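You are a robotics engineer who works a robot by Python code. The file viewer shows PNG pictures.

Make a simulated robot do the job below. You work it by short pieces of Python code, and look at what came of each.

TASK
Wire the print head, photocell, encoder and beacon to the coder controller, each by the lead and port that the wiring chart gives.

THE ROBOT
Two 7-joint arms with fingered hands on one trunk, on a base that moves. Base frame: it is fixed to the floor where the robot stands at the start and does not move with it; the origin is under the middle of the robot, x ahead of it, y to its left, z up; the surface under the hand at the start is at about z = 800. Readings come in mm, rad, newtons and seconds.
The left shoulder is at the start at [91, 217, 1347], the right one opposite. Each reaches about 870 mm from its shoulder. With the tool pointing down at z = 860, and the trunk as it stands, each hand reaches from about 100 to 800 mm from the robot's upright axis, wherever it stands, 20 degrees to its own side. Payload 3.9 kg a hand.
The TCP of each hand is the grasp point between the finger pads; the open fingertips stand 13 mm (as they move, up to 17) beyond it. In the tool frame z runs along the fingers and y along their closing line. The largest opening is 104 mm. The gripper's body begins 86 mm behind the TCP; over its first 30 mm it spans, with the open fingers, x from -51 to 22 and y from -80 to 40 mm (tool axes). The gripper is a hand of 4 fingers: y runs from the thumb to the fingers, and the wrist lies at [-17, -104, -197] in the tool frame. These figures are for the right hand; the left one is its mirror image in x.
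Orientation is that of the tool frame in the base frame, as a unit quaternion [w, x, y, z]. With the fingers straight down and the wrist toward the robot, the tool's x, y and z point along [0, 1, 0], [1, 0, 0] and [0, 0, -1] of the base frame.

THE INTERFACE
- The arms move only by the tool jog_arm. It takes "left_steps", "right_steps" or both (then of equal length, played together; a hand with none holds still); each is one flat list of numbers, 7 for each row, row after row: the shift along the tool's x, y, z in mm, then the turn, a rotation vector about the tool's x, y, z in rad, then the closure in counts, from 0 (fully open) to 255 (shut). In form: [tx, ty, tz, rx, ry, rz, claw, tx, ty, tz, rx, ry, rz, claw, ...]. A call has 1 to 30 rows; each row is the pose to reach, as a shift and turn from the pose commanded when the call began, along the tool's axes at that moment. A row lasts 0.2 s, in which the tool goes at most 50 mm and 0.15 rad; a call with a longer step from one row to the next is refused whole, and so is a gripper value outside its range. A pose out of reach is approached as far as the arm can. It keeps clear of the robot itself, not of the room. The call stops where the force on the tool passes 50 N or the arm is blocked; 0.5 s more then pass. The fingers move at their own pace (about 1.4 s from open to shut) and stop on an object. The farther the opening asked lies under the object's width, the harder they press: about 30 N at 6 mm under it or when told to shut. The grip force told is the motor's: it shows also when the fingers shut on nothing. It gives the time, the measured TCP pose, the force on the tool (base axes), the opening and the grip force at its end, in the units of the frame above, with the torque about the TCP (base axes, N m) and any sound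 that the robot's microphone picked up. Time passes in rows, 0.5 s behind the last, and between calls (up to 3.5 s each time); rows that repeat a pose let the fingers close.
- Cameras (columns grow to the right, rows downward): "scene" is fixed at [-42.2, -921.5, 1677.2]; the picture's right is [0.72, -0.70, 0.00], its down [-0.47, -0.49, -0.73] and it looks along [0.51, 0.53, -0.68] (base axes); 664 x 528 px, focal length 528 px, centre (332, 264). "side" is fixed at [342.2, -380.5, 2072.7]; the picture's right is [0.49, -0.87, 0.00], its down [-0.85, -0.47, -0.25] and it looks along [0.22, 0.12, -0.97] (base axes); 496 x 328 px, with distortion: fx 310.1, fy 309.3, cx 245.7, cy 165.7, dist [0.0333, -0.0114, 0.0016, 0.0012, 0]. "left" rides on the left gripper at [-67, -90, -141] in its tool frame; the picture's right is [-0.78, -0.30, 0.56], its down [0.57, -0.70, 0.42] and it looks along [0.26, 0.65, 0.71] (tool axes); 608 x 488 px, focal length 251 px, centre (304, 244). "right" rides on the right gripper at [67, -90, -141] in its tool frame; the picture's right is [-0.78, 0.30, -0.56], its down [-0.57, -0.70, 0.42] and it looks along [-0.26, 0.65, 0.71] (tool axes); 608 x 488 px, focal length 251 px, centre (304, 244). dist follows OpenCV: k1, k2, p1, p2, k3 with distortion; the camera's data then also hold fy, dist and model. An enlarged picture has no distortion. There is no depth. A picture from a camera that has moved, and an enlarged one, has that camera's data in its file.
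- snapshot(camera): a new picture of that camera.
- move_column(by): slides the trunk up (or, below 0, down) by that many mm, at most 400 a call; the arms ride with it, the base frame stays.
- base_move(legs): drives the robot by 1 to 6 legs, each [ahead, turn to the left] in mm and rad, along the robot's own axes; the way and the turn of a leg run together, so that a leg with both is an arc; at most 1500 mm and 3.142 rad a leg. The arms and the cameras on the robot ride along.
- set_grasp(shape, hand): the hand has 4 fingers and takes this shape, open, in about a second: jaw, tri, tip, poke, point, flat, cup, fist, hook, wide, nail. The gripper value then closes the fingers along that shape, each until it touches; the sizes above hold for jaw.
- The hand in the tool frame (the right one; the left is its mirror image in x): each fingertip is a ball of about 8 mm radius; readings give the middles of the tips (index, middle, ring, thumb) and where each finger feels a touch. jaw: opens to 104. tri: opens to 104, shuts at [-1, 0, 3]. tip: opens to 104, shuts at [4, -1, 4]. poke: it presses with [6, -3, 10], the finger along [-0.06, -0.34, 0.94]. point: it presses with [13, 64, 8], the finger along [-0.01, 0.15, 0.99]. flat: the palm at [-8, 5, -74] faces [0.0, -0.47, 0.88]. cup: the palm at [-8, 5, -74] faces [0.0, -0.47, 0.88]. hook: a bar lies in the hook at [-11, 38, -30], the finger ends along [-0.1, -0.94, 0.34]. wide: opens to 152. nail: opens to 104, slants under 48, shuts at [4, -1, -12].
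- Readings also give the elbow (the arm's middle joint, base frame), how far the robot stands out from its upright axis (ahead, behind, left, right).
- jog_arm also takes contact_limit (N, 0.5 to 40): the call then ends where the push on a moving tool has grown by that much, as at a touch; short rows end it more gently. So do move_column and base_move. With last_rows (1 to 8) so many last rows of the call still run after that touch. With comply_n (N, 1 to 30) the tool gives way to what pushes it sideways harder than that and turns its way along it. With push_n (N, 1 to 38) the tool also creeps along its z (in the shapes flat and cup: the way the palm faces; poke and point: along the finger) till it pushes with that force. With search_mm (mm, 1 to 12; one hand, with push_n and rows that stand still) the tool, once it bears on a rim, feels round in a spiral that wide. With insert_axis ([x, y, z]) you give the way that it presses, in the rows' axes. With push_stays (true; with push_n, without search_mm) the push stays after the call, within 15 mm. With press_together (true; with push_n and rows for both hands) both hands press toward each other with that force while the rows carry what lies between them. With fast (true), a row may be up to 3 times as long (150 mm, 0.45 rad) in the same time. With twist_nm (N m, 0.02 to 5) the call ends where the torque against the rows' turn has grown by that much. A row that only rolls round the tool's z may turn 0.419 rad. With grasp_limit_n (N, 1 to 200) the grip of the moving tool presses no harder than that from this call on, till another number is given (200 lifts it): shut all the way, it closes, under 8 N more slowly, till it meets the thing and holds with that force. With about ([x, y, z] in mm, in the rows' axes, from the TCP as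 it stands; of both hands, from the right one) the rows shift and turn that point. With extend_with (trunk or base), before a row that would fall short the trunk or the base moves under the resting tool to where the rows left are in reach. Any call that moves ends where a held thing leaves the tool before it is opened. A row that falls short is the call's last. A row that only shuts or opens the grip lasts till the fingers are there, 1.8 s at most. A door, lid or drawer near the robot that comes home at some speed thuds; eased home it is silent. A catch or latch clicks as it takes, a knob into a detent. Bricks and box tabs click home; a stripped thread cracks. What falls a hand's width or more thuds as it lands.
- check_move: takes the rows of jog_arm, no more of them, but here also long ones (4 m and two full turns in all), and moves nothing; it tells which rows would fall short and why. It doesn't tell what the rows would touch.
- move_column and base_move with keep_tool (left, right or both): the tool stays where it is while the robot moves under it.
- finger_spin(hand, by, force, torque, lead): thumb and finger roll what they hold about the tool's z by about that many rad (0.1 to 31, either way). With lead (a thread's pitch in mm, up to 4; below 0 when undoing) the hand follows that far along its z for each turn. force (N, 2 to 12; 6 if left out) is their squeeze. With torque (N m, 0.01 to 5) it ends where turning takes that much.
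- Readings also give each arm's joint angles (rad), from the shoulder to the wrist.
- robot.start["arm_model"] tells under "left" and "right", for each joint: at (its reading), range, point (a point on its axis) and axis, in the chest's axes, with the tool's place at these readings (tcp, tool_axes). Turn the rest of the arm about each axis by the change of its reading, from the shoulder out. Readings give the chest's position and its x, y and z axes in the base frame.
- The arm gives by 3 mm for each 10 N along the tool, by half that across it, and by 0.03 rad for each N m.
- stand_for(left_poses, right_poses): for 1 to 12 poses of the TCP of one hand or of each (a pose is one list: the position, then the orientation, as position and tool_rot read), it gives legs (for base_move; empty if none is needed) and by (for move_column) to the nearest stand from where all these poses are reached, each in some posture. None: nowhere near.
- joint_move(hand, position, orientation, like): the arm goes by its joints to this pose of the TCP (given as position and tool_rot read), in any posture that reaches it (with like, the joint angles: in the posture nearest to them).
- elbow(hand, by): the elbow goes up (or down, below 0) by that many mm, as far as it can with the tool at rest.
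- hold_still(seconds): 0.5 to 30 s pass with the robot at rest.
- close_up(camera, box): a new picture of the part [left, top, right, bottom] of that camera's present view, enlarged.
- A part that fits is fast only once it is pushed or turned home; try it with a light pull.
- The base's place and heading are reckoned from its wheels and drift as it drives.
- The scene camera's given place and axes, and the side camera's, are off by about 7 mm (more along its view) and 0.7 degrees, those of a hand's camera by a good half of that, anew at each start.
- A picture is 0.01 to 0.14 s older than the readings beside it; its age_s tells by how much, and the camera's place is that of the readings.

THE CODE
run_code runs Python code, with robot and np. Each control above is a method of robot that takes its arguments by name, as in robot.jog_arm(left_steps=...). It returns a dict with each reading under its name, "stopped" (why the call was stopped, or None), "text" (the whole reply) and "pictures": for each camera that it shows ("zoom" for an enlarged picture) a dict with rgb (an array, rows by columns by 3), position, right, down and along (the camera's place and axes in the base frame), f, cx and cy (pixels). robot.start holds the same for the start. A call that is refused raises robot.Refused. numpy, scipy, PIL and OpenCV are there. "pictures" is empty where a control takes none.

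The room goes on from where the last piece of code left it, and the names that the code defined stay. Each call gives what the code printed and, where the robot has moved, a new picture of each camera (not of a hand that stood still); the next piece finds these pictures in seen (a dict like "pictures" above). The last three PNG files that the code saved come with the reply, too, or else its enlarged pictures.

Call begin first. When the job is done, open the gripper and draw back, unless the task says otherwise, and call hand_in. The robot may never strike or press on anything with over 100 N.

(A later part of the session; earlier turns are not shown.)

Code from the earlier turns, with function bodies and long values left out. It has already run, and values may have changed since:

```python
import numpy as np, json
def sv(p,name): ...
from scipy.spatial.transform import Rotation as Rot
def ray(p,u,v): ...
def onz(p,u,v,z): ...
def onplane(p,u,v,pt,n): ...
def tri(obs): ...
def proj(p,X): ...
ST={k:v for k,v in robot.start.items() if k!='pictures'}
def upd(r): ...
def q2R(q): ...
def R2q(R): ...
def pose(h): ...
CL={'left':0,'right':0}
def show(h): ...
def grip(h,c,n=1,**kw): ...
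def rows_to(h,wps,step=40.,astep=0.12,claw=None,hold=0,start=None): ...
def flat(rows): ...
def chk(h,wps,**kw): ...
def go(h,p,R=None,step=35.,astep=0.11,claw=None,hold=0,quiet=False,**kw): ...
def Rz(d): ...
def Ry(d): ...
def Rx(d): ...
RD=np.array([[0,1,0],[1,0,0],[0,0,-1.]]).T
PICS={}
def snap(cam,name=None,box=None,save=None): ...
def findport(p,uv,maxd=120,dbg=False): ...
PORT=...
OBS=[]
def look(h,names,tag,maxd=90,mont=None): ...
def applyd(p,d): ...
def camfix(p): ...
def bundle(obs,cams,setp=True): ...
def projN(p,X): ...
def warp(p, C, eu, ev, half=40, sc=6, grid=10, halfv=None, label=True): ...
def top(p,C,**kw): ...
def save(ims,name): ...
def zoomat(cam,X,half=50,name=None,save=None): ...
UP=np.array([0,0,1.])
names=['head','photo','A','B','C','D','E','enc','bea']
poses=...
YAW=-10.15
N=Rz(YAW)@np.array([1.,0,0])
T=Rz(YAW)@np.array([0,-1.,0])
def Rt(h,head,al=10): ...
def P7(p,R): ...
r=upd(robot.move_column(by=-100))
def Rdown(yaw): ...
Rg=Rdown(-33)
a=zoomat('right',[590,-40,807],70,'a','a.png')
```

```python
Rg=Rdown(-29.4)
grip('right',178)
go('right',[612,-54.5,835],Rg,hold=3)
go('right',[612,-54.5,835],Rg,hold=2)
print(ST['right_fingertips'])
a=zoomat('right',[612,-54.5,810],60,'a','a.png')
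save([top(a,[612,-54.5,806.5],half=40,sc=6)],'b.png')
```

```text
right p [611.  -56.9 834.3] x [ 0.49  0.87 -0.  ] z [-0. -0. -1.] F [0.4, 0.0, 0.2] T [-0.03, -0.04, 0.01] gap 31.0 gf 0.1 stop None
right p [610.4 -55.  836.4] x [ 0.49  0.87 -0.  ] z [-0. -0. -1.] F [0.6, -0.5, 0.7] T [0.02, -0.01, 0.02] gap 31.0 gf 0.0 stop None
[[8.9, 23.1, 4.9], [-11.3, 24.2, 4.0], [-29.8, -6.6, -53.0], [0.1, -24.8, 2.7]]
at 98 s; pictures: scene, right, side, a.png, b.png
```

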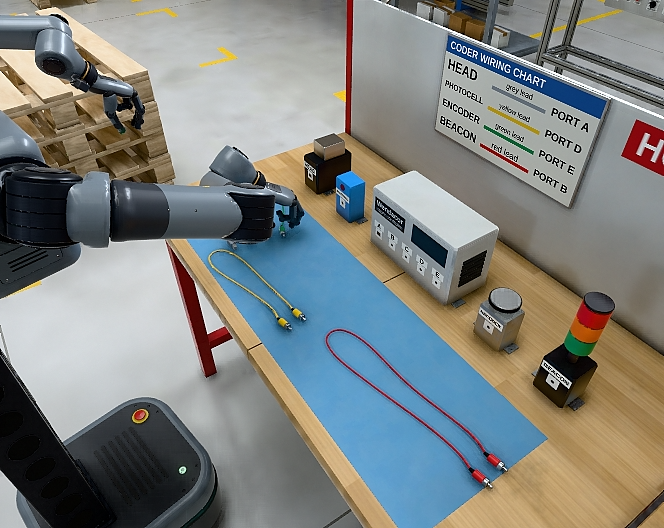

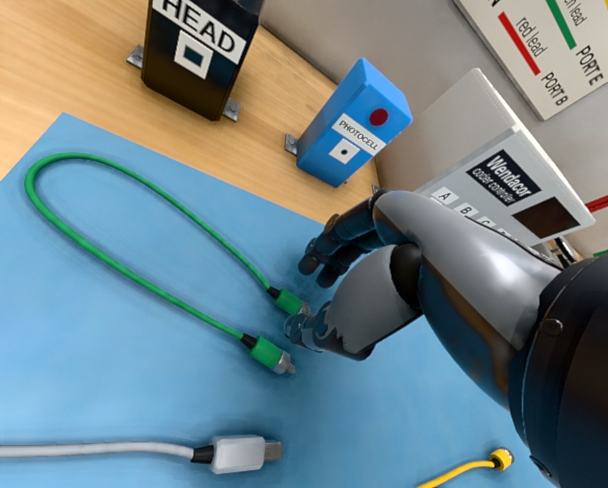

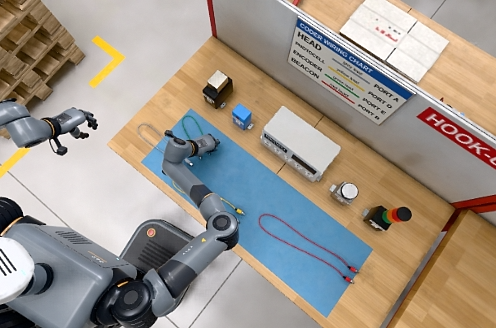

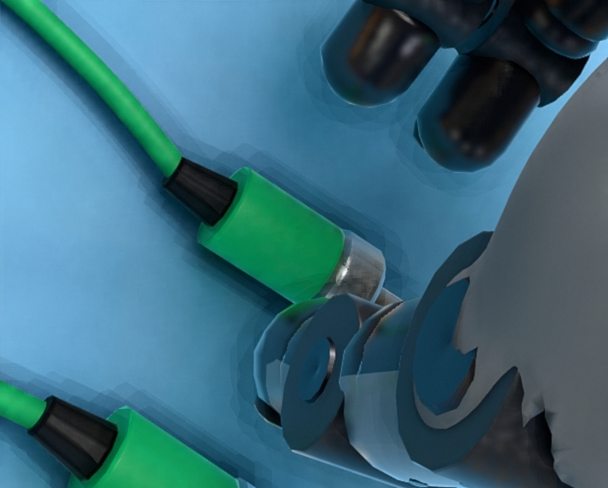

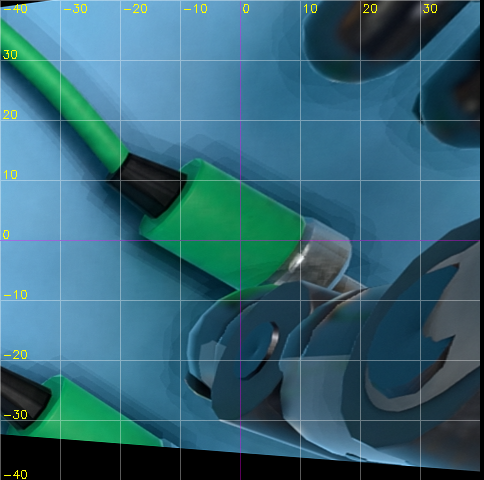

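```python
def rel(h,d,n=1,hold=0,claw=None,rot=None,**kw):
    # shift by d (base axes), turn by rot (base rotvec), from the commanded pose
    p,R=pose(h); c=CL[h] if claw is None else claw; CL[h]=c
    dt=R.T@np.array(d,float); rv=np.zeros(3) if rot is None else R.T@np.array(rot,float)
    rows=[list(dt*i/n)+list(rv*i/n)+[c] for i in range(1,n+1)]; rows+=[rows[-1]]*hold
    if 'about' in kw: kw['about']=[float(v) for v in kw['about']]
    r=upd(robot.jog_arm(**{h+'_steps':flat(rows)},**kw)); show(h)
    for l in r['text'].split('\n'):
        if any(w in l for w in('sound','heard','touch','mean force','felt','sank','search')) and not l.startswith('left_' if h=='right' else 'right_'): print('   ',l)
    return r
rel('right',[0.8,0,-16],2)
r=rel('right',[0,0,-14],14,contact_limit=2.5)
print(r['text'])
```

```text
right p [614.  -53.3 818.8] x [ 0.49  0.87 -0.  ] z [-0.  0. -1.] F [-0.1, 0.2, -0.1] T [0.01, 0.03, 0.02] gap 31.0 gf 0.0 stop None
right p [612.7 -54.3 813.2] x [ 0.49  0.87 -0.  ] z [-0. -0. -1.] F [0.2, 0.5, 1.0] T [0.0, -0.01, 0.01] gap 30.9 gf 0.1 stop stopped in row 8 (right hand): the force on the tool changed by as much as was asked; the commanded pose now lies on the row's line, as far along as the tool got
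    right_touch: [-, -, -, [4.2, -29.0, 12.4]]
time_s: 100.5
left_position: [421.6, 279.7, 1049.8]
left_tool_rot: [0.0, 0.707, 0.707, 0.0]
left_contact_force: [-0.2, -0.2, -0.2]
left_wrist_torque: [0.02, 0.04, 0.0]
left_finger_gap: 17.9
left_grip_force: 0.0
left_shape: tri
left_fingertips: [[-7.7, 17.5, 4.1], [11.1, 17.9, 3.6], [29.3, -6.8, -54.0], [0.4, -18.9, 3.3]]
left_joint angles: [2.049, 2.152, -2.075, 2.389, -1.843, 0.948, -2.429]
left_elbow: [46.9, 495.7, 1300.5]
right_position: [612.7, -54.3, 813.2]
right_tool_rot: [0.0, 0.864, 0.504, -0.001]
right_contact_force: [0.2, 0.5, 1.0]
right_wrist_torque: [0.0, -0.01, 0.01]
right_finger_gap: 30.9
right_grip_force: 0.1
right_shape: tri
right_fingertips: [[8.9, 23.1, 4.9], [-11.3, 24.2, 4.0], [-29.8, -6.6, -53.0], [0.1, -24.8, 2.7]]
right_touch: [-, -, -, [4.2, -29.0, 12.4]]
right_joint angles: [1.11, 0.564, -1.574, 1.529, 0.571, -1.36, 1.998]
right_elbow: [346.8, -299.2, 1126.2]
right joints allow a turn about the tool's z of: [1.222, -1.571]
trunk travel left (down, up): [-677.0, 263.0]
robot x, y, heading: [-3.1, -0.3, 0.004]
stands out: [666.0, 235.0, 570.0, 375.0]
chest position: [-0.2, 0.5, 1223.6]
chest axes: [[1.0, 0.0, -0.0001], [0.0, 1.0, -0.0001], [0.0001, 0.0001, 1.0]]
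stopped in row 8 (right hand): the force on the tool changed by as much as was asked; the commanded pose now lies on the row's line, as far along as the tool got
at 100 s; pictures: scene, right, side
```

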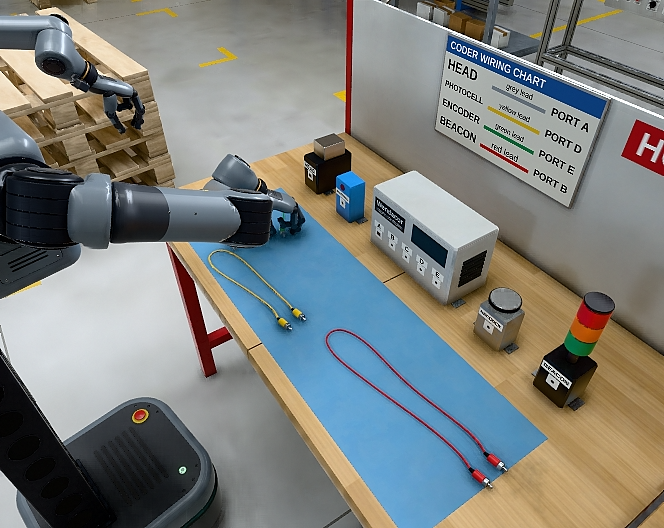

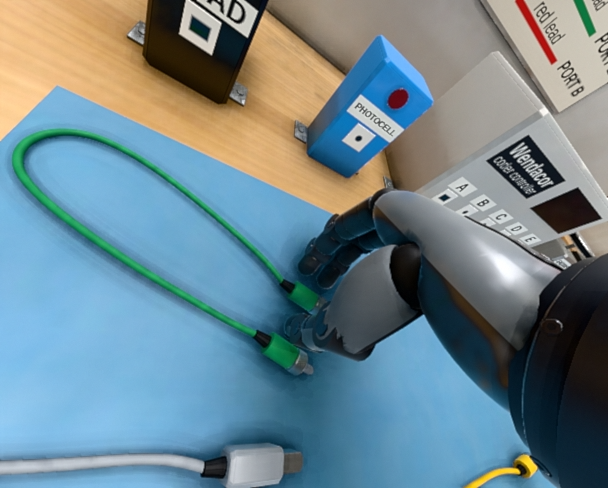

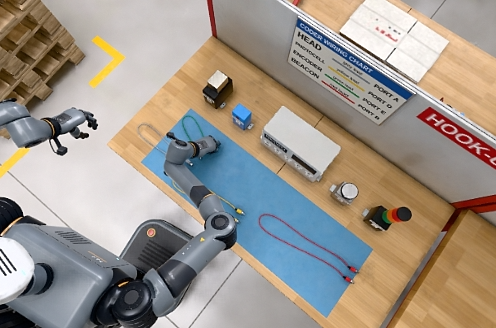

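```python
rel('right',[0,0,0.6],1)
r=grip('right',255,2); show('right'); print(r['right_fingertips'],r.get('right_touch'))
r=rel('right',[0,0,40],5,hold=1); print(r['right_fingertips'])
a=zoomat('right',pose('right')[0],50,'a','a.png')
b=zoomat('left',pose('right')[0],50,'b','b.png')
```

```text
right p [611.7 -53.8 813.8] x [ 0.49  0.87 -0.  ] z [-0. -0. -1.] F [1.0, 0.0, 0.0] T [-0.01, -0.01, 0.03] gap 30.9 gf 0.1 stop None
right p [612.4 -53.2 814.6] x [ 0.49  0.87 -0.  ] z [-0. -0. -1.] F [-2.2, -0.6, 1.6] T [-0.01, 0.0, -0.01] gap 8.1 gf 30.0 stop None
[[8.1, 12.4, 2.9], [-10.8, 10.4, 4.6], [-29.6, -6.9, -56.5], [0.1, -11.9, 1.0]] [[7.5, 7.2, 6.4], [-10.9, 5.5, 6.8], None, [0.8, -6.4, 3.9]]
right p [613.1 -54.5 854.7] x [0.49 0.87 0.  ] z [ 0.  0. -1.] F [0.7, 0.5, 0.5] T [-0.01, 0.0, 0.01] gap 5.9 gf 30.2 stop None
    right_touch: [[7.9, 6.5, 4.5], [-11.5, 6.5, 6.6], -, [0.5, -6.4, 4.2]]
[[8.1, 11.0, 3.1], [-10.8, 10.4, 4.6], [-29.8, -4.9, -64.1], [0.2, -11.4, 2.0]]
at 104 s; pictures: scene, right, side, a.png, b.png
```

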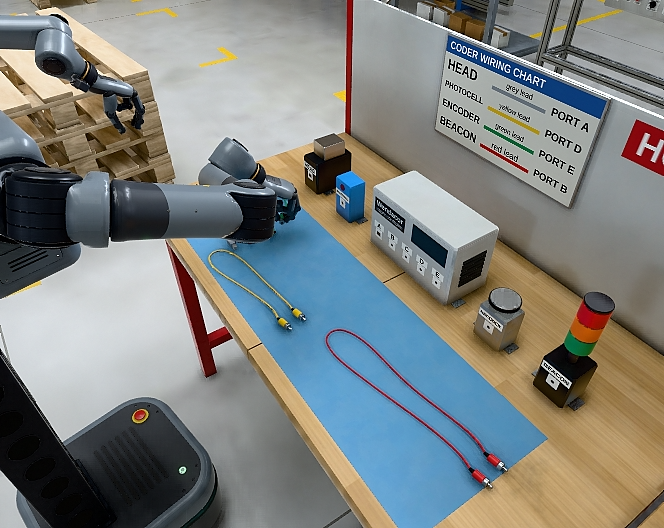

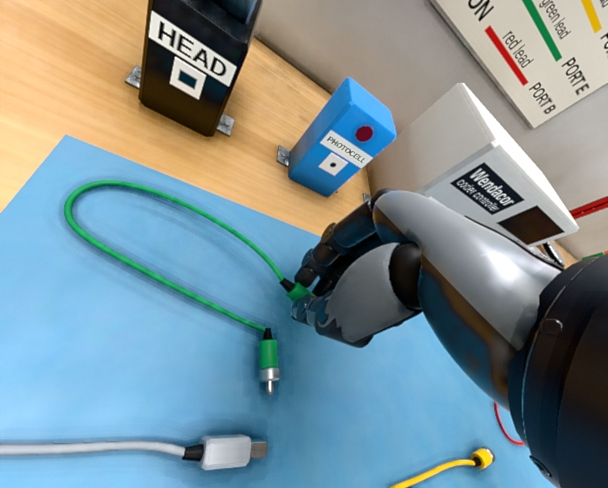

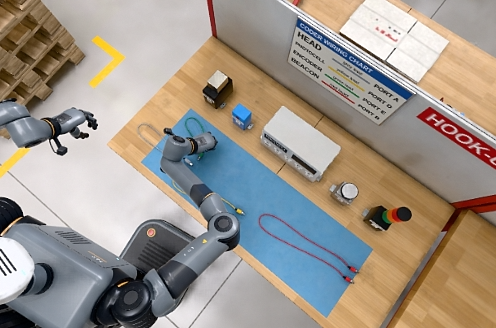

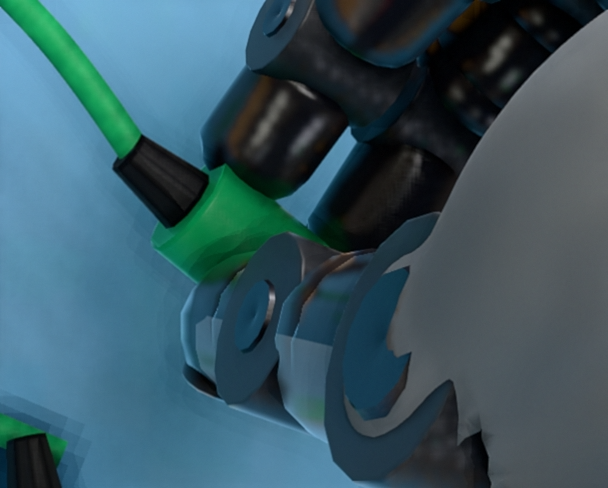

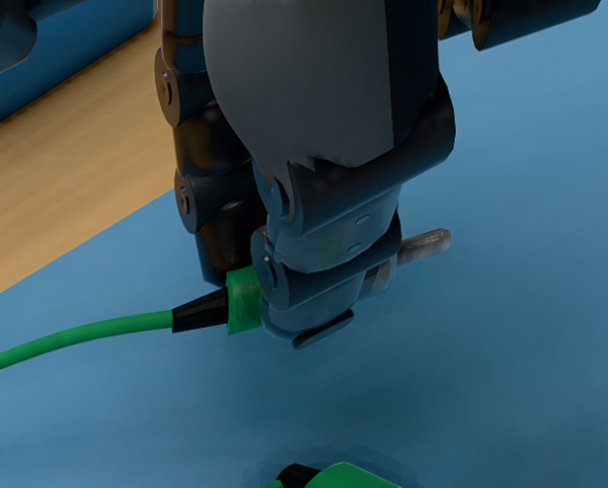

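```python
for yaw in(0,30,50):
  print(yaw,chk('right',[([625,-150,900],Rdown(-10)),([590,-400,900],Rdown(yaw)),([555,-600,880],Rdown(yaw)),([555,-600,814],Rdown(yaw))]).split('\n')[0])
go('right',[625,-150,900],Rdown(-10),step=20)
go('right',[600,-400,900],Rdown(10),step=20)
print(ST['right_touch'])
```

```text
0 every row is in reach
30 every row is in reach
50 right hand would fall short: row 7 (row 7: the arm is stretched; short by 56.0 mm and 0.0 rad; the last pose is in reach with the trunk moved by -100.0 mm; with extend_with the robot looks for a place from which the rows are in reach)
right p [ 624.  -149.6  899.8] x [ 0.17  0.99 -0.  ] z [-0. -0. -1.] F [0.1, 0.9, -0.4] T [0.01, 0.0, 0.0] gap 5.9 gf 29.4 stop None
right p [ 599.3 -401.6  898.6] x [-0.17  0.99  0.  ] z [-0.  0. -1.] F [0.3, 0.2, -0.2] T [0.01, 0.03, 0.06] gap 5.8 gf 30.1 stop None
[[7.6, 6.2, 5.2], [-11.6, 5.2, 6.4], None, [-0.2, -6.5, 4.4]]
at 109 s; pictures: scene, right, side
```

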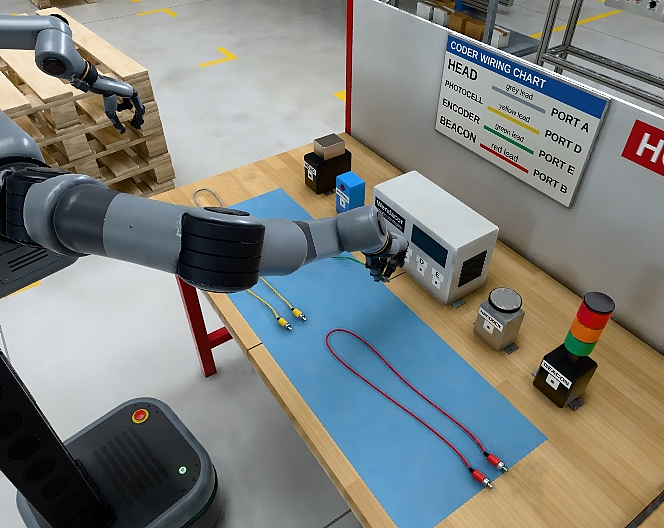

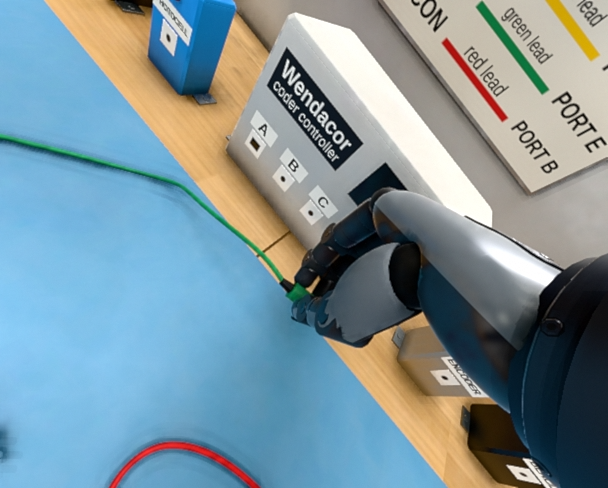

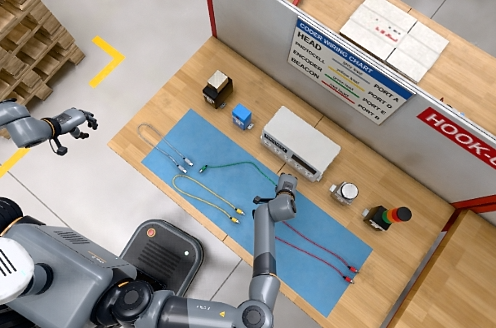

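```python
print(chk('right',[([555,-640,870],Rdown(10)),([555,-640,814],Rdown(10))]).split('\n')[0])
go('right',[555,-630,860],Rdown(10),step=20)
go('right',[555,-630,822],Rdown(10),step=10,hold=1)
rel('right',[0,0,-12],12,contact_limit=2.5)
grip('right',175,2)
rel('right',[0,0,100],5)
a=snap('side',None,[170,110,400,290],'a.png')
```

```text
every row is in reach
right p [ 556.  -628.9  859.4] x [-0.17  0.98  0.  ] z [-0.  0. -1.] F [0.5, -0.4, -0.2] T [0.01, 0.0, -0.04] gap 5.4 gf 30.0 stop None
right p [ 554.4 -629.   823.7] x [-0.18  0.98 -0.  ] z [ 0. -0. -1.] F [0.7, 0.9, -0.1] T [-0.03, 0.02, 0.01] gap 5.4 gf 30.2 stop None
right p [ 553.2 -629.7  815.7] x [-0.18  0.98 -0.  ] z [ 0. -0. -1.] F [0.2, -0.7, 1.2] T [0.04, -0.02, 0.04] gap 5.1 gf 29.9 stop stopped in row 10 (right hand): the force on the tool changed by as much as was asked; the commanded pose now lies on the row's line, as far along as the tool got
    right_touch: [[7.8, 4.9, 4.8], [-11.2, 3.5, 5.1], -, [-1.4, -7.1, 4.8]]
right p [ 553.3 -628.   914.4] x [-0.17  0.98 -0.01] z [ 0.01 -0.   -1.  ] F [0.1, 0.6, 1.2] T [0.02, 0.02, 0.01] gap 33.1 gf 0.1 stop None
at 120 s; pictures: scene, right, side, a.png
```

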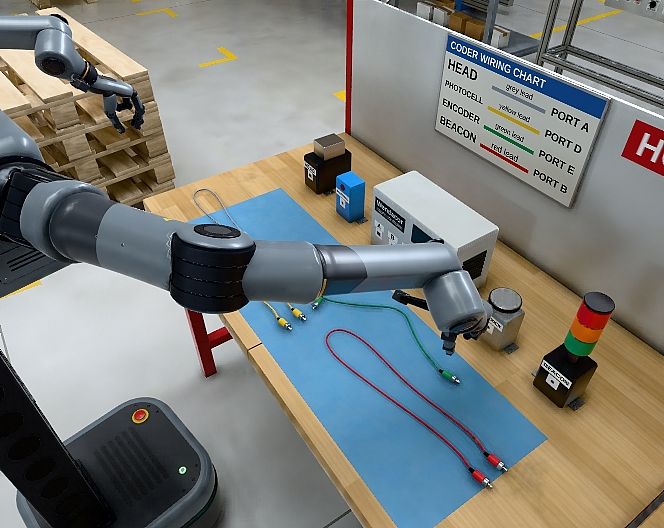

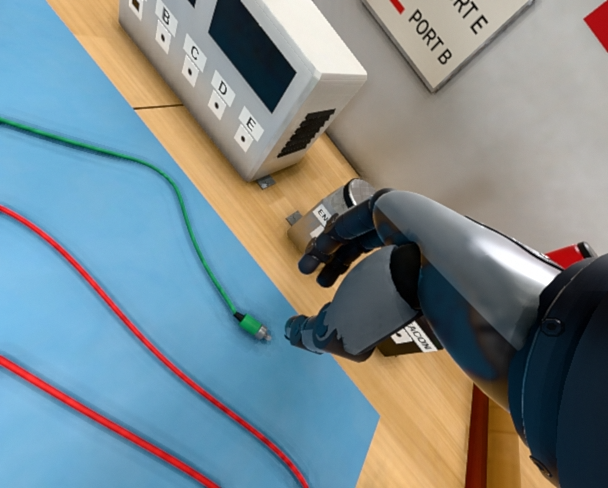

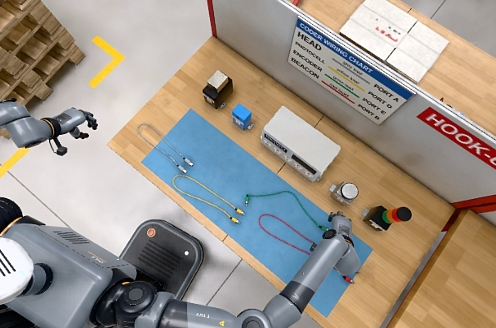

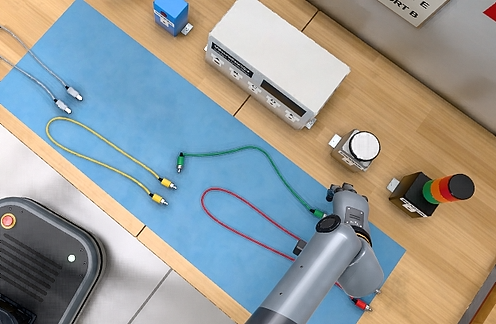

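```python
go('right',[540,-380,920],Rdown(-20),hold=3)
a=zoomat('right',[500,-315,808],70,'a','a.png')
save([top(a,[500,-315,808],half=50,sc=6)],'b.png')
```

```text
right p [ 540.5 -381.3  921.8] x [ 0.33  0.94 -0.  ] z [ 0. -0. -1.] F [0.5, 0.2, 0.3] T [-0.02, 0.03, 0.0] gap 33.1 gf 0.1 stop None
at 123 s; pictures: scene, right, side, a.png, b.png
```

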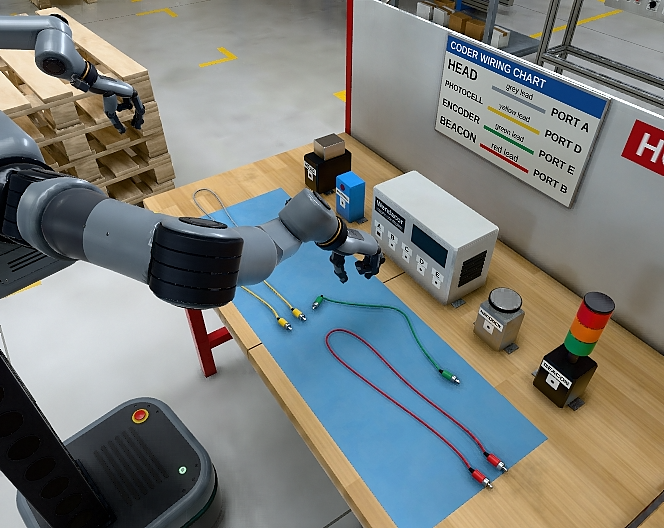

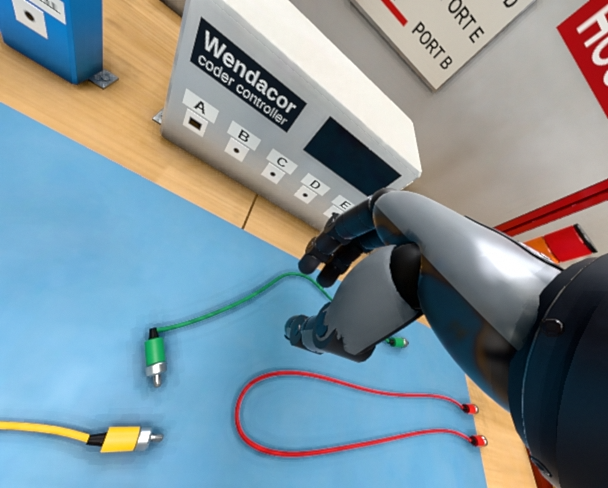

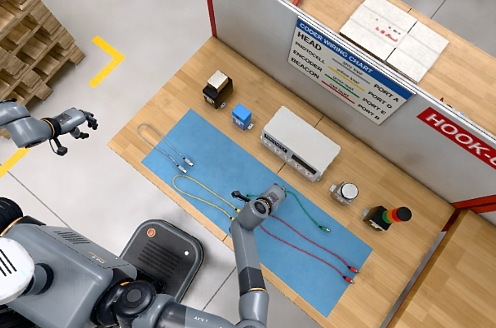

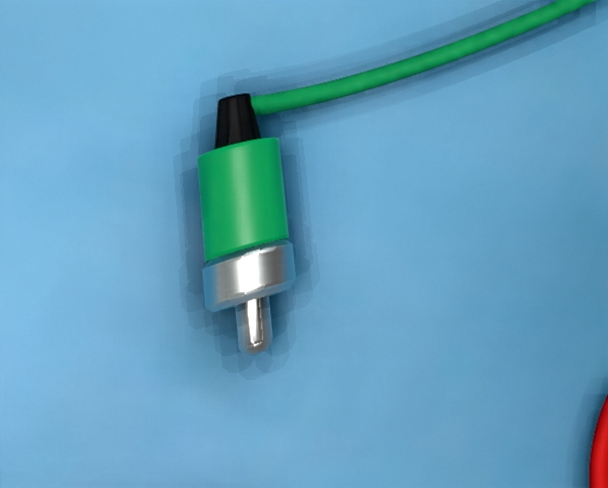

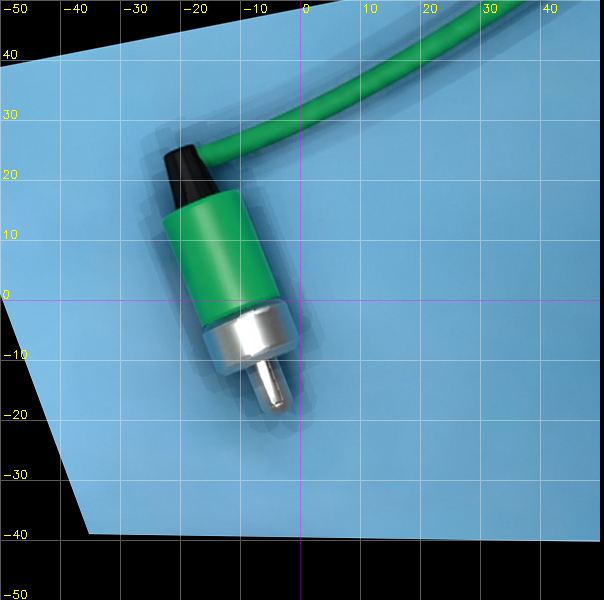

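```python
go('right',[380,-480,1150],Rdown(-20),hold=3)
def lookfix(cam,names,tag,half=40,maxd=70):
    p=snap(cam);H,W=p['rgb'].shape[:2];out={}
    for n in names:
        u,v=projN(camfix(p),PORT[n]);hv=half*H/W
        z=snap(cam,None,[u-half,v-hv,u+half,v+hv]);pr=proj(camfix(z),PORT[n]);uv=findport(z,pr,maxd)
        if uv is not None: OBS.append(dict(h=cam,n=n,tag=tag,uv=uv,p=z)); out[n]=(uv-pr).round(1)
    print(out)
lookfix('scene',names,200,half=50,maxd=45)
a=snap('side',None,[100,60,400,328],'a.png'); a['cam']='side'
b=snap('scene')
save([top(a,[600,-320,803],half=580,halfv=300,sc=1,grid=100)],'a.png');save([top(b,[600,-320,803],half=580,halfv=300,sc=1,grid=100)],'b.png')
```

```text
right p [ 378.9 -481.1 1146.9] x [0.34 0.94 0.  ] z [-0.  0. -1.] F [0.2, 0.4, -0.5] T [-0.01, -0.02, 0.04] gap 33.1 gf 0.1 stop None
{'A': array([20.8, 27. ]), 'B': array([21.5, 27.4]), 'C': array([22.6, 28. ]), 'D': array([23.4, 27. ]), 'E': array([24.9, 27.3]), 'enc': array([32.8, 31.3])}
at 127 s; pictures: scene, right, side, a.png, b.png
```

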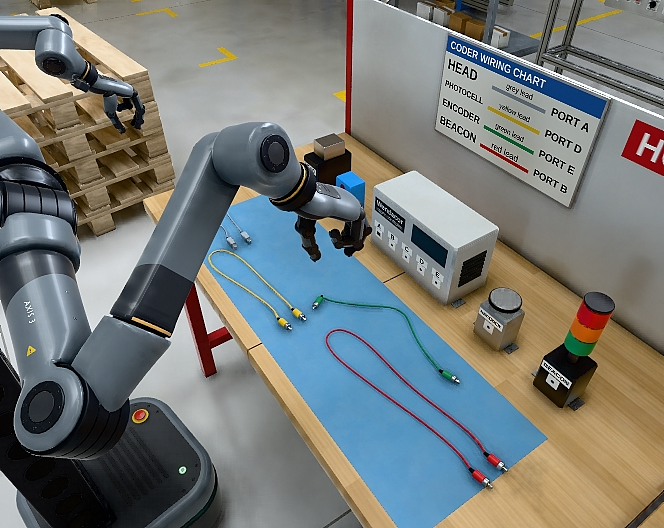

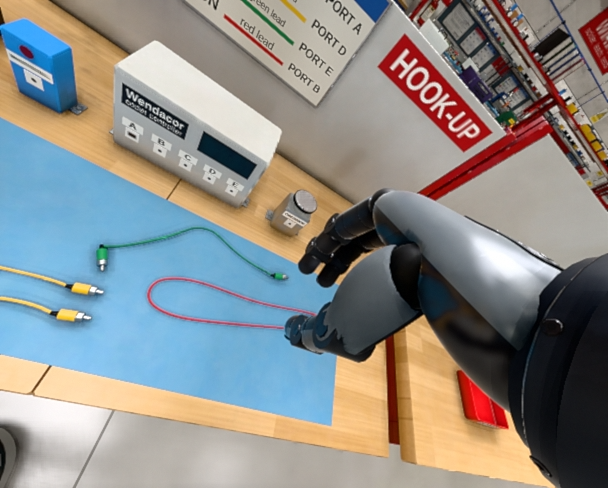

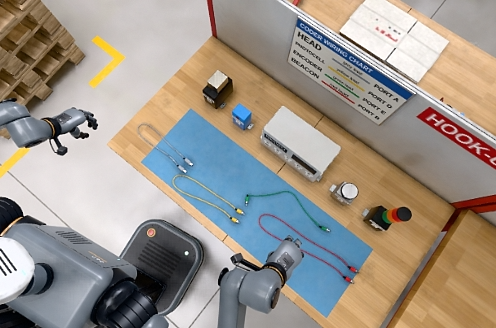

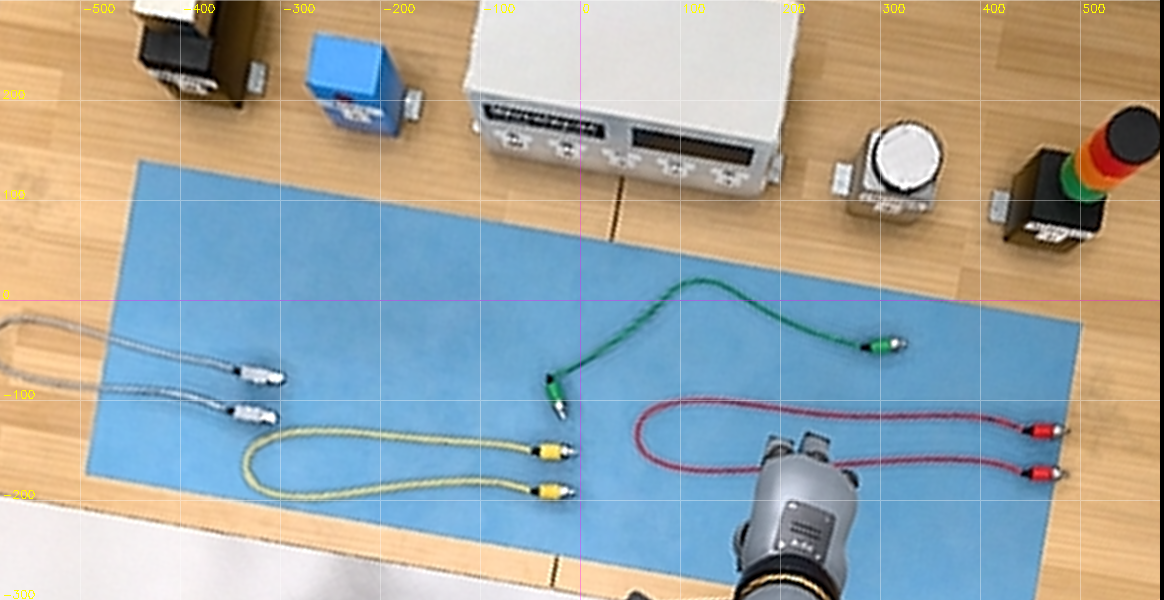

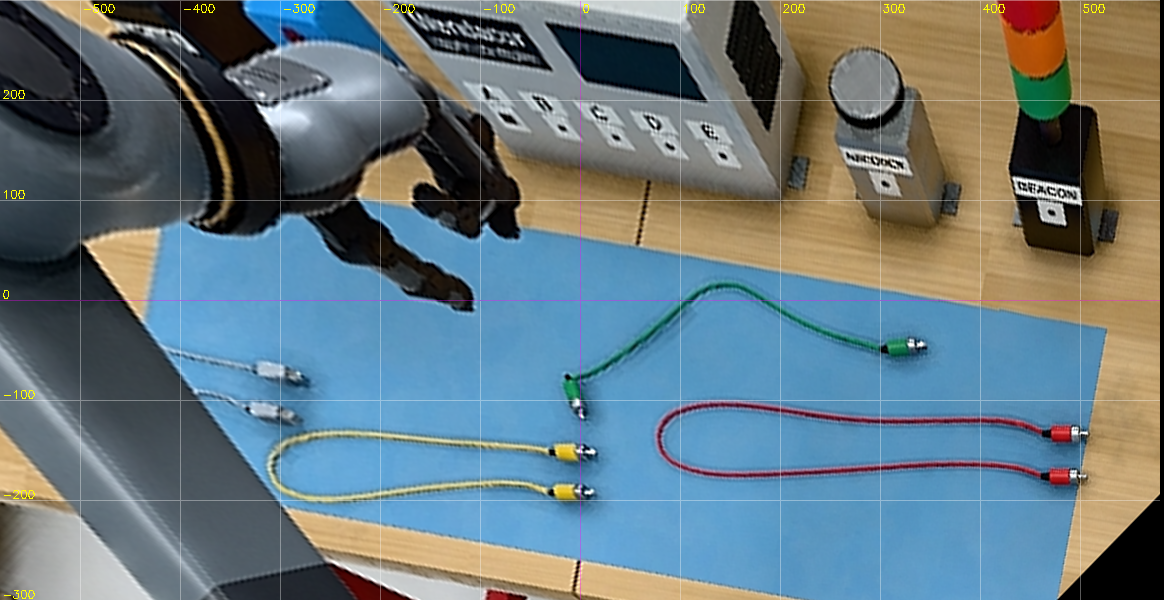

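```python
def ftouch(h): return ST.get(h+'_touch')
def upd(r):
    for h in('left','right'): ST.pop(h+'_touch',None)
    for k,v in r.items():
        if k!='pictures': ST[k]=v
    return r
Rg=Rdown(-70.6); C=np.array([504.3,-302.6,0])
print(chk('right',[(C+[0,0,930],Rg),(C+[0,0,813],Rg),(C+[0,0,880],Rg),([528,-570,860],Rdown(10)),([528,-570,813],Rdown(10))]).split('\n')[0])
grip('right',178)
go('right',C+[0,0,930],Rg); go('right',C+[0,0,835],Rg,hold=2)
print(ST['right_elbow'])
a=zoomat('right',C+[0,0,808],60,'a','a.png')
save([top(a,C+[0,0,808],half=40,sc=6)],'b.png')
```

```text
every row is in reach
right p [ 503.4 -301.6  935.2] x [ 0.94  0.33 -0.  ] z [-0. -0. -1.] F [-0.1, 0.2, 0.0] T [0.01, -0.02, 0.02] gap 32.4 gf 0.0 stop None
SHORT 5.371219600798364 time_s: 129.9
left_position: [421.2, 278.6, 1051.3]
left_tool_rot: [0.001, 0.707, 0.707, 0.001]
left_contact_force: [-0.6, -0.3, -0.3]
left_wrist_torque: [-0.04, -0.03, 0.01]
left_finger_gap: 17.9
left_grip_force: 0.1
left_shape: tri
left_fingertips: [[-7.7, 17.5, 4.1], [11.1, 17.9, 3.6], [29.3, -6.8, -54.0], [0.4, -18.9, 3.3]]
left_joint angles: [2.066, 2.15, -2.108, 2.389, -1.861, 0.941, -2.423]
left_elbow: [48.1, 499.4, 1303.5]
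right_position: [503.4, -301.6, 935.2]
right_tool_rot: [0.0, 0.986, 0.167, -0.002]
right_contact_force: [-0.1, 0.2, 0.0]
right_wrist_torque: [0.01, -0.02, 0.02]
right_finger_gap: 32.4
right_grip_force: 0.0
right_shape: tri
right_fingertips: [[9.0, 23.8, 3.3], [-11.1, 23.1, 3.6], [-30.1, -7.2, -54.7], [-0.9, -24.6, 2.9]]
right_joint angles: [0.515, 1.08, -0.805, 2.142, 0.569, -1.958, 2.143]
right_elbow: [209.7, -457.0, 1112.4]
right joints allow a turn about the tool's z of: [0.698, -5.061]
trunk travel left (down, up): [-678.0, 262.0]
robot x, y, heading: [-3.1, -0.3, 0.004]
stands out: [550.0, 235.0, 570.0, 530.0]
chest position: [-0.8, -0.7, 1229.2]
chest axes: [[1.0, 0.0002, 0.0004], [-0.0002, 1.0, 0.0003], [-0.0004, -0.0003, 1.0]]
right p [ 505.2 -303.1  832.3] x [0.94 0.34 0.01] z [ 0.01  0.   -1.  ] F [-0.3, -0.2, -0.4] T [-0.01, -0.02, 0.0] gap 32.4 gf 0.0 stop None
[197.8, -441.3, 1083.0]
at 131 s; pictures: scene, right, side, a.png, b.png
```

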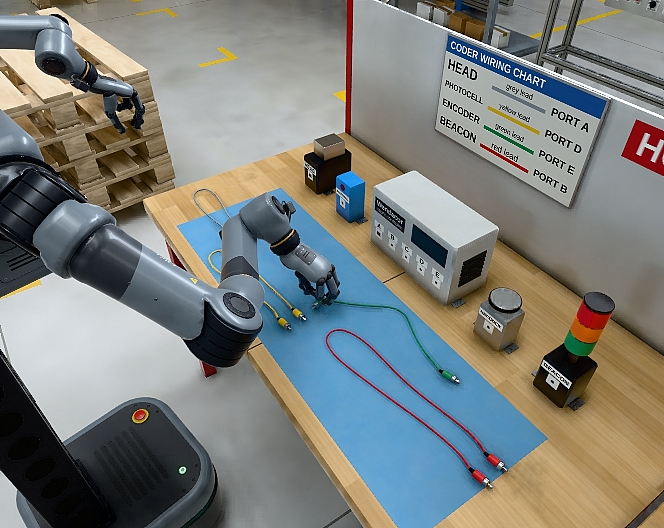

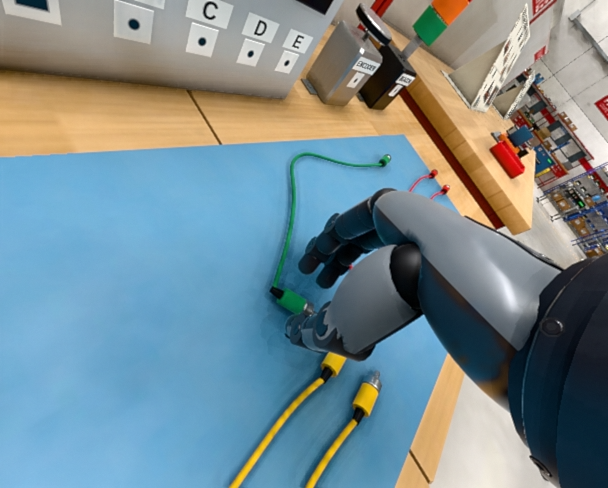

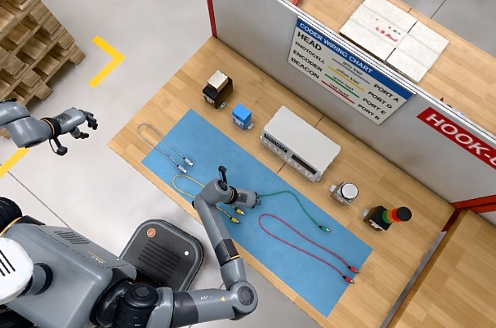

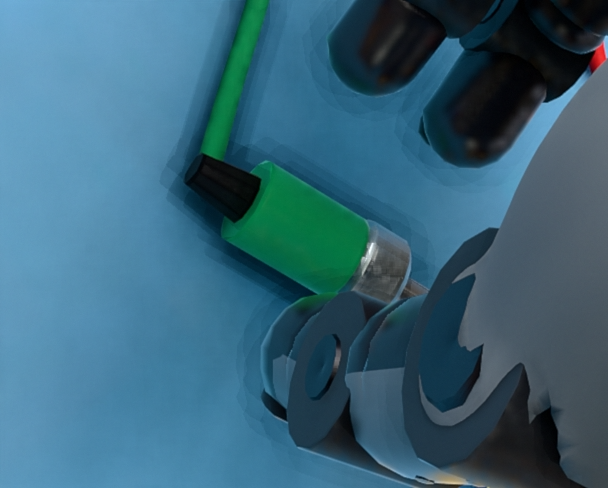

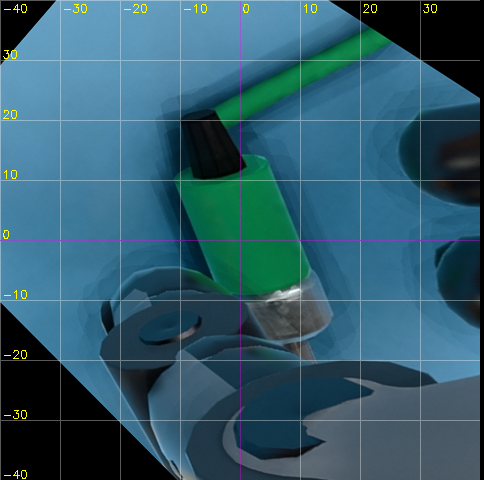

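```python
def go(h,p,R=None,step=35.,astep=0.11,claw=None,hold=2,quiet=False,**kw):
    if R is None: R=pose(h)[1]
    if claw is not None: CL[h]=claw
    while True:
        rows=rows_to(h,[(p,R)],step,astep,None,hold)
        r=upd(robot.jog_arm(**{h+'_steps':flat(rows[:30])},**kw))
        if len(rows)<=30 or r['stopped']: break
    if not quiet or r['stopped']: show(h)
    e=np.linalg.norm(pose(h)[0]-p); ea=np.linalg.norm(Rot.from_matrix(pose(h)[1].T@R).as_rotvec())
    if (e>7 or ea>0.04) and not r['stopped']: print('SHORT',e.round(1),ea.round(3),r['text'].split('\n')[-1])
    return r
rel('right',[-1,-0.5,-12],2)
rel('right',[0,0,-12],12,contact_limit=2.5)
rel('right',[0,0,0.6],1)
r=grip('right',255,2,grasp_limit_n=15); show('right'); print(r['right_fingertips'],r.get('right_touch'))
rel('right',[0,0,60],5)
go('right',[515,-440,875],Rdown(-30),step=20)
go('right',[527,-572,850],Rdown(10),step=20)
print(ftouch('right'))
```

```text
right p [ 505.4 -303.7  821.4] x [0.94 0.34 0.01] z [ 0.01  0.   -1.  ] F [0.0, 0.3, 0.3] T [0.05, 0.0, 0.02] gap 32.4 gf 0.1 stop None
right p [ 504.3 -304.   812.9] x [0.94 0.34 0.01] z [ 0.01  0.   -1.  ] F [-1.1, 0.2, 0.0] T [0.02, -0.02, 0.02] gap 32.4 gf 0.0 stop stopped in row 9 (right hand): the force on the tool changed by as much as was asked; the commanded pose now lies on the row's line, as far along as the tool got
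    right_touch: [-, -, -, [4.2, -28.8, 13.1]]
right p [ 504.  -303.8  813.4] x [0.94 0.34 0.01] z [ 0.01  0.   -1.  ] F [0.7, 0.1, -0.8] T [0.01, -0.02, 0.0] gap 32.8 gf 0.0 stop None
right p [ 504.4 -302.2  813.2] x [0.94 0.34 0.01] z [ 0.01  0.   -1.  ] F [-0.9, 0.5, 0.8] T [0.01, -0.01, -0.02] gap 9.5 gf 15.1 stop None
[[7.7, 11.7, 3.7], [-11.1, 10.1, 4.5], [-30.2, -6.9, -57.7], [1.1, -13.1, 1.8]] [[9.1, 7.2, 5.9], [-10.3, 5.5, 5.4], None, [0.1, -8.1, 5.4]]
right p [ 505.1 -303.5  873. ] x [0.94 0.34 0.01] z [ 0.01  0.   -1.  ] F [0.5, 0.0, 0.7] T [0.0, 0.03, 0.01] gap 9.1 gf 15.2 stop None
    right_touch: [[9.6, 7.2, 5.6], [-10.2, 3.5, 5.0], -, [0.1, -8.1, 4.9]]
right p [ 514.8 -439.4  876.7] x [ 0.5   0.86 -0.  ] z [ 0. -0. -1.] F [-0.5, 0.2, -0.5] T [-0.01, 0.03, 0.03] gap 8.4 gf 15.1 stop None
right p [ 525.6 -572.1  852. ] x [-0.17  0.98 -0.  ] z [-0.01 -0.   -1.  ] F [1.0, 0.3, -0.7] T [-0.04, 0.03, 0.01] gap 8.3 gf 14.9 stop None
[[9.3, 7.3, 5.5], [-10.0, 5.3, 6.4], None, [-0.5, -7.7, 4.6]]
at 143 s; pictures: scene, right, side
```

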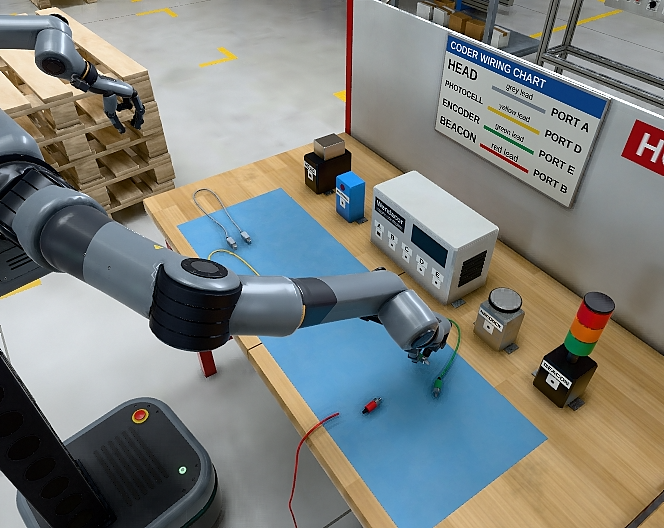

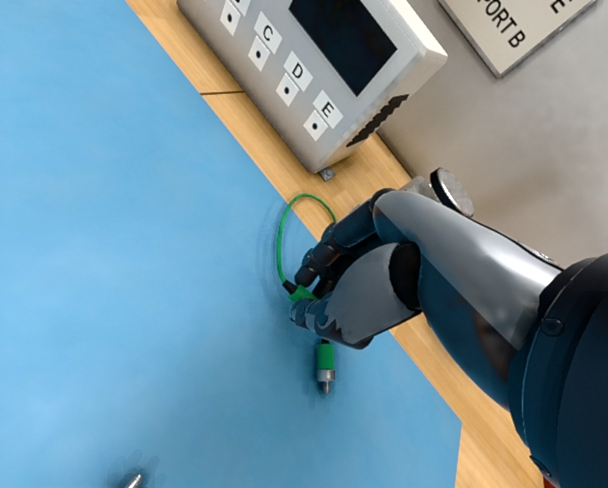

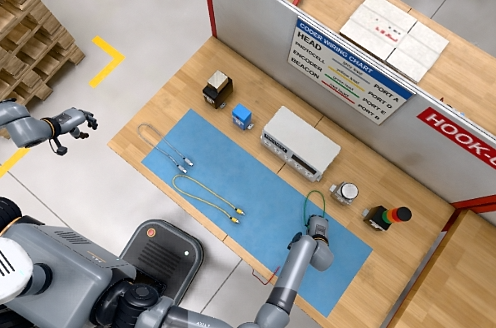

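```python
print(r['text'][-600:])
print(ST['text'])
snap('scene',None,[250,350,450,528],'a.png')
snap('side',None,[210,210,350,328],'b.png')
snap('scene',save='c.png');
```

```text
: 15.1
right_shape: tri
right_fingertips: [[7.7, 11.7, 3.7], [-11.1, 10.1, 4.5], [-30.2, -6.9, -57.7], [1.1, -13.1, 1.8]]
right_touch: [[9.1, 7.2, 5.9], [-10.3, 5.5, 5.4], -, [0.1, -8.1, 5.4]]
right_joint angles: [0.44, 0.977, -0.988, 1.922, 0.375, -1.723, 2.203]
right_elbow: [195.2, -437.6, 1076.8]
right joints allow a turn about the tool's z of: [0.873, -1.745]
trunk travel left (down, up): [-680.0, 260.0]
robot x, y, heading: [-3.1, -0.3, 0.004]
stands out: [549.0, 235.0, 570.0, 514.0]
chest position: [-0.9, 0.1, 1227.0]
chest axes: [[1.0, 0.0, 0.0], [0.0, 1.0, -0.0001], [0.0, 0.0001, 1.0]]
time_s: 142.8
left_position: [420.8, 278.4, 1050.0]
left_tool_rot: [0.0, 0.707, 0.707, 0.0]
left_contact_force: [0.3, -0.5, 0.2]
left_mean force: [-0.01, -0.05, 0.11]
left_wrist_torque: [0.01, -0.01, -0.01]
left_finger_gap: 17.9
left_grip_force: 0.0
left_shape: tri
left_fingertips: [[-7.7, 17.5, 4.1], [11.1, 17.9, 3.6], [29.3, -6.8, -54.0], [0.4, -18.9, 3.3]]
left_joint angles: [2.091, 2.155, -2.128, 2.388, -1.862, 0.948, -2.426]
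left_elbow: [48.5, 497.8, 1299.4]
right_position: [525.6, -572.1, 852.0]
right_tool_rot: [-0.002, 0.643, 0.766, -0.003]
right_contact_force: [1.0, 0.3, -0.7]
right_mean force: [0.05, -0.14, -0.17]
right_wrist_torque: [-0.04, 0.03, 0.01]
right_finger_gap: 8.3
right_grip_force: 14.9
right_shape: tri
right_fingertips: [[7.4, 12.4, 2.9], [-11.1, 10.1, 4.5], [-30.6, -3.9, -64.1], [-0.7, -13.0, 3.1]]
right_touch: [[9.3, 7.3, 5.5], [-10.0, 5.3, 6.4], -, [-0.5, -7.7, 4.6]]
right_joint angles: [0.422, 1.576, -0.913, 1.447, 1.967, -0.456, -0.438]
right_elbow: [140.7, -507.6, 1226.9]
right joints allow a turn about the tool's z of: [0.0, -0.873]
trunk travel left (down, up): [-680.0, 260.0]
robot x, y, heading: [-3.1, -0.3, 0.004]
stands out: [580.0, 235.0, 570.0, 652.0]
chest position: [0.4, 0.8, 1227.8]
chest axes: [[1.0, 0.0001, -0.0001], [-0.0001, 1.0, -0.0002], [0.0001, 0.0002, 1.0]]
at 147 s; pictures: a.png, b.png, c.png
```

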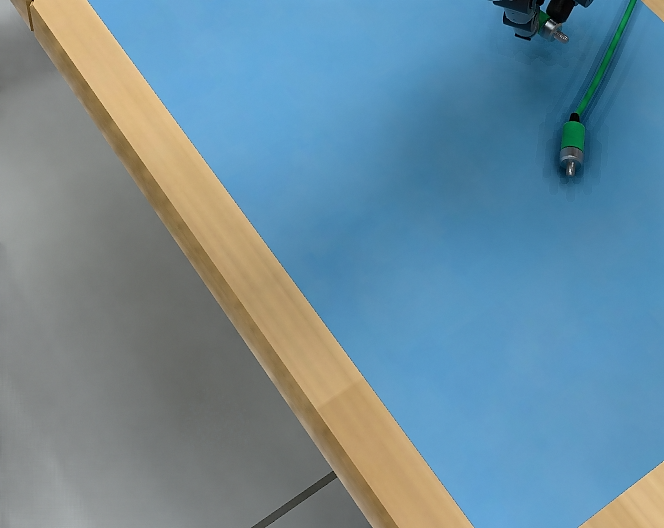

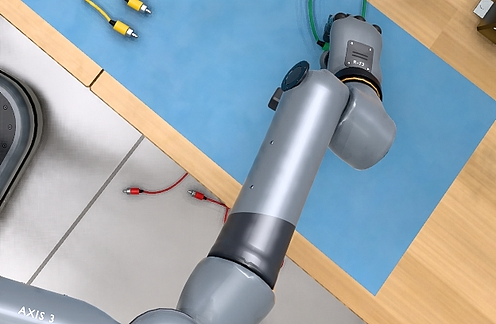

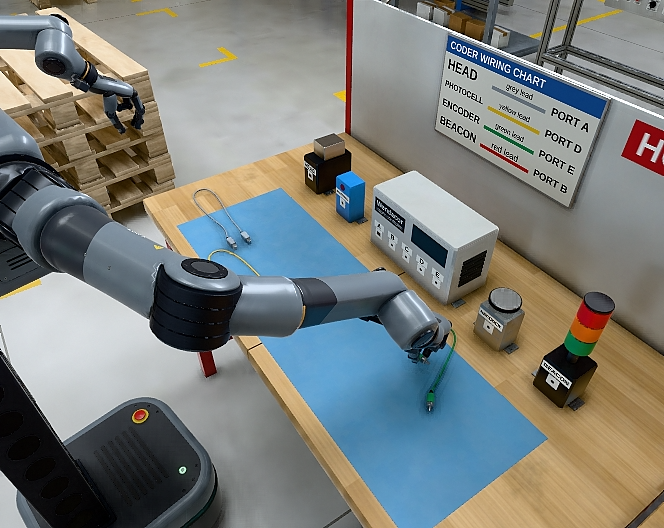

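```python
a=snap('scene',None,[380,300,500,430],'a.png')
r=upd(robot.hold_still(seconds=3)); print([l for l in r['text'].split('\n') if 'force' in l or 'sound' in l])
b=snap('scene',None,[380,300,500,430],'b.png')
c=snap('side',None,[220,240,340,328],'c.png')
print(onz(c,133/496*0+0,0,5) if False else '')
s=snap('side')
for uv in[(247.5,264),(265.5,265.5),(275,272),(290,284)]: print(onz(s,*uv,7))
```

```text
['left_contact_force: [0.2, 0.5, -0.3]', 'left_mean force: [0.17, 0.03, 0.08]', 'left_grip_force: 0.0', 'right_contact_force: [0.4, 0.9, -0.6]', 'right_mean force: [0.03, -0.05, -0.11]', 'right_grip_force: 15.0']

[ 250.32 -444.62    7.  ]
[ 298.07 -548.31    7.  ]
[ 293.11 -618.65    7.  ]
[ 276.45 -732.59    7.  ]
at 155 s; pictures: scene, side, a.png, b.png, c.png
```

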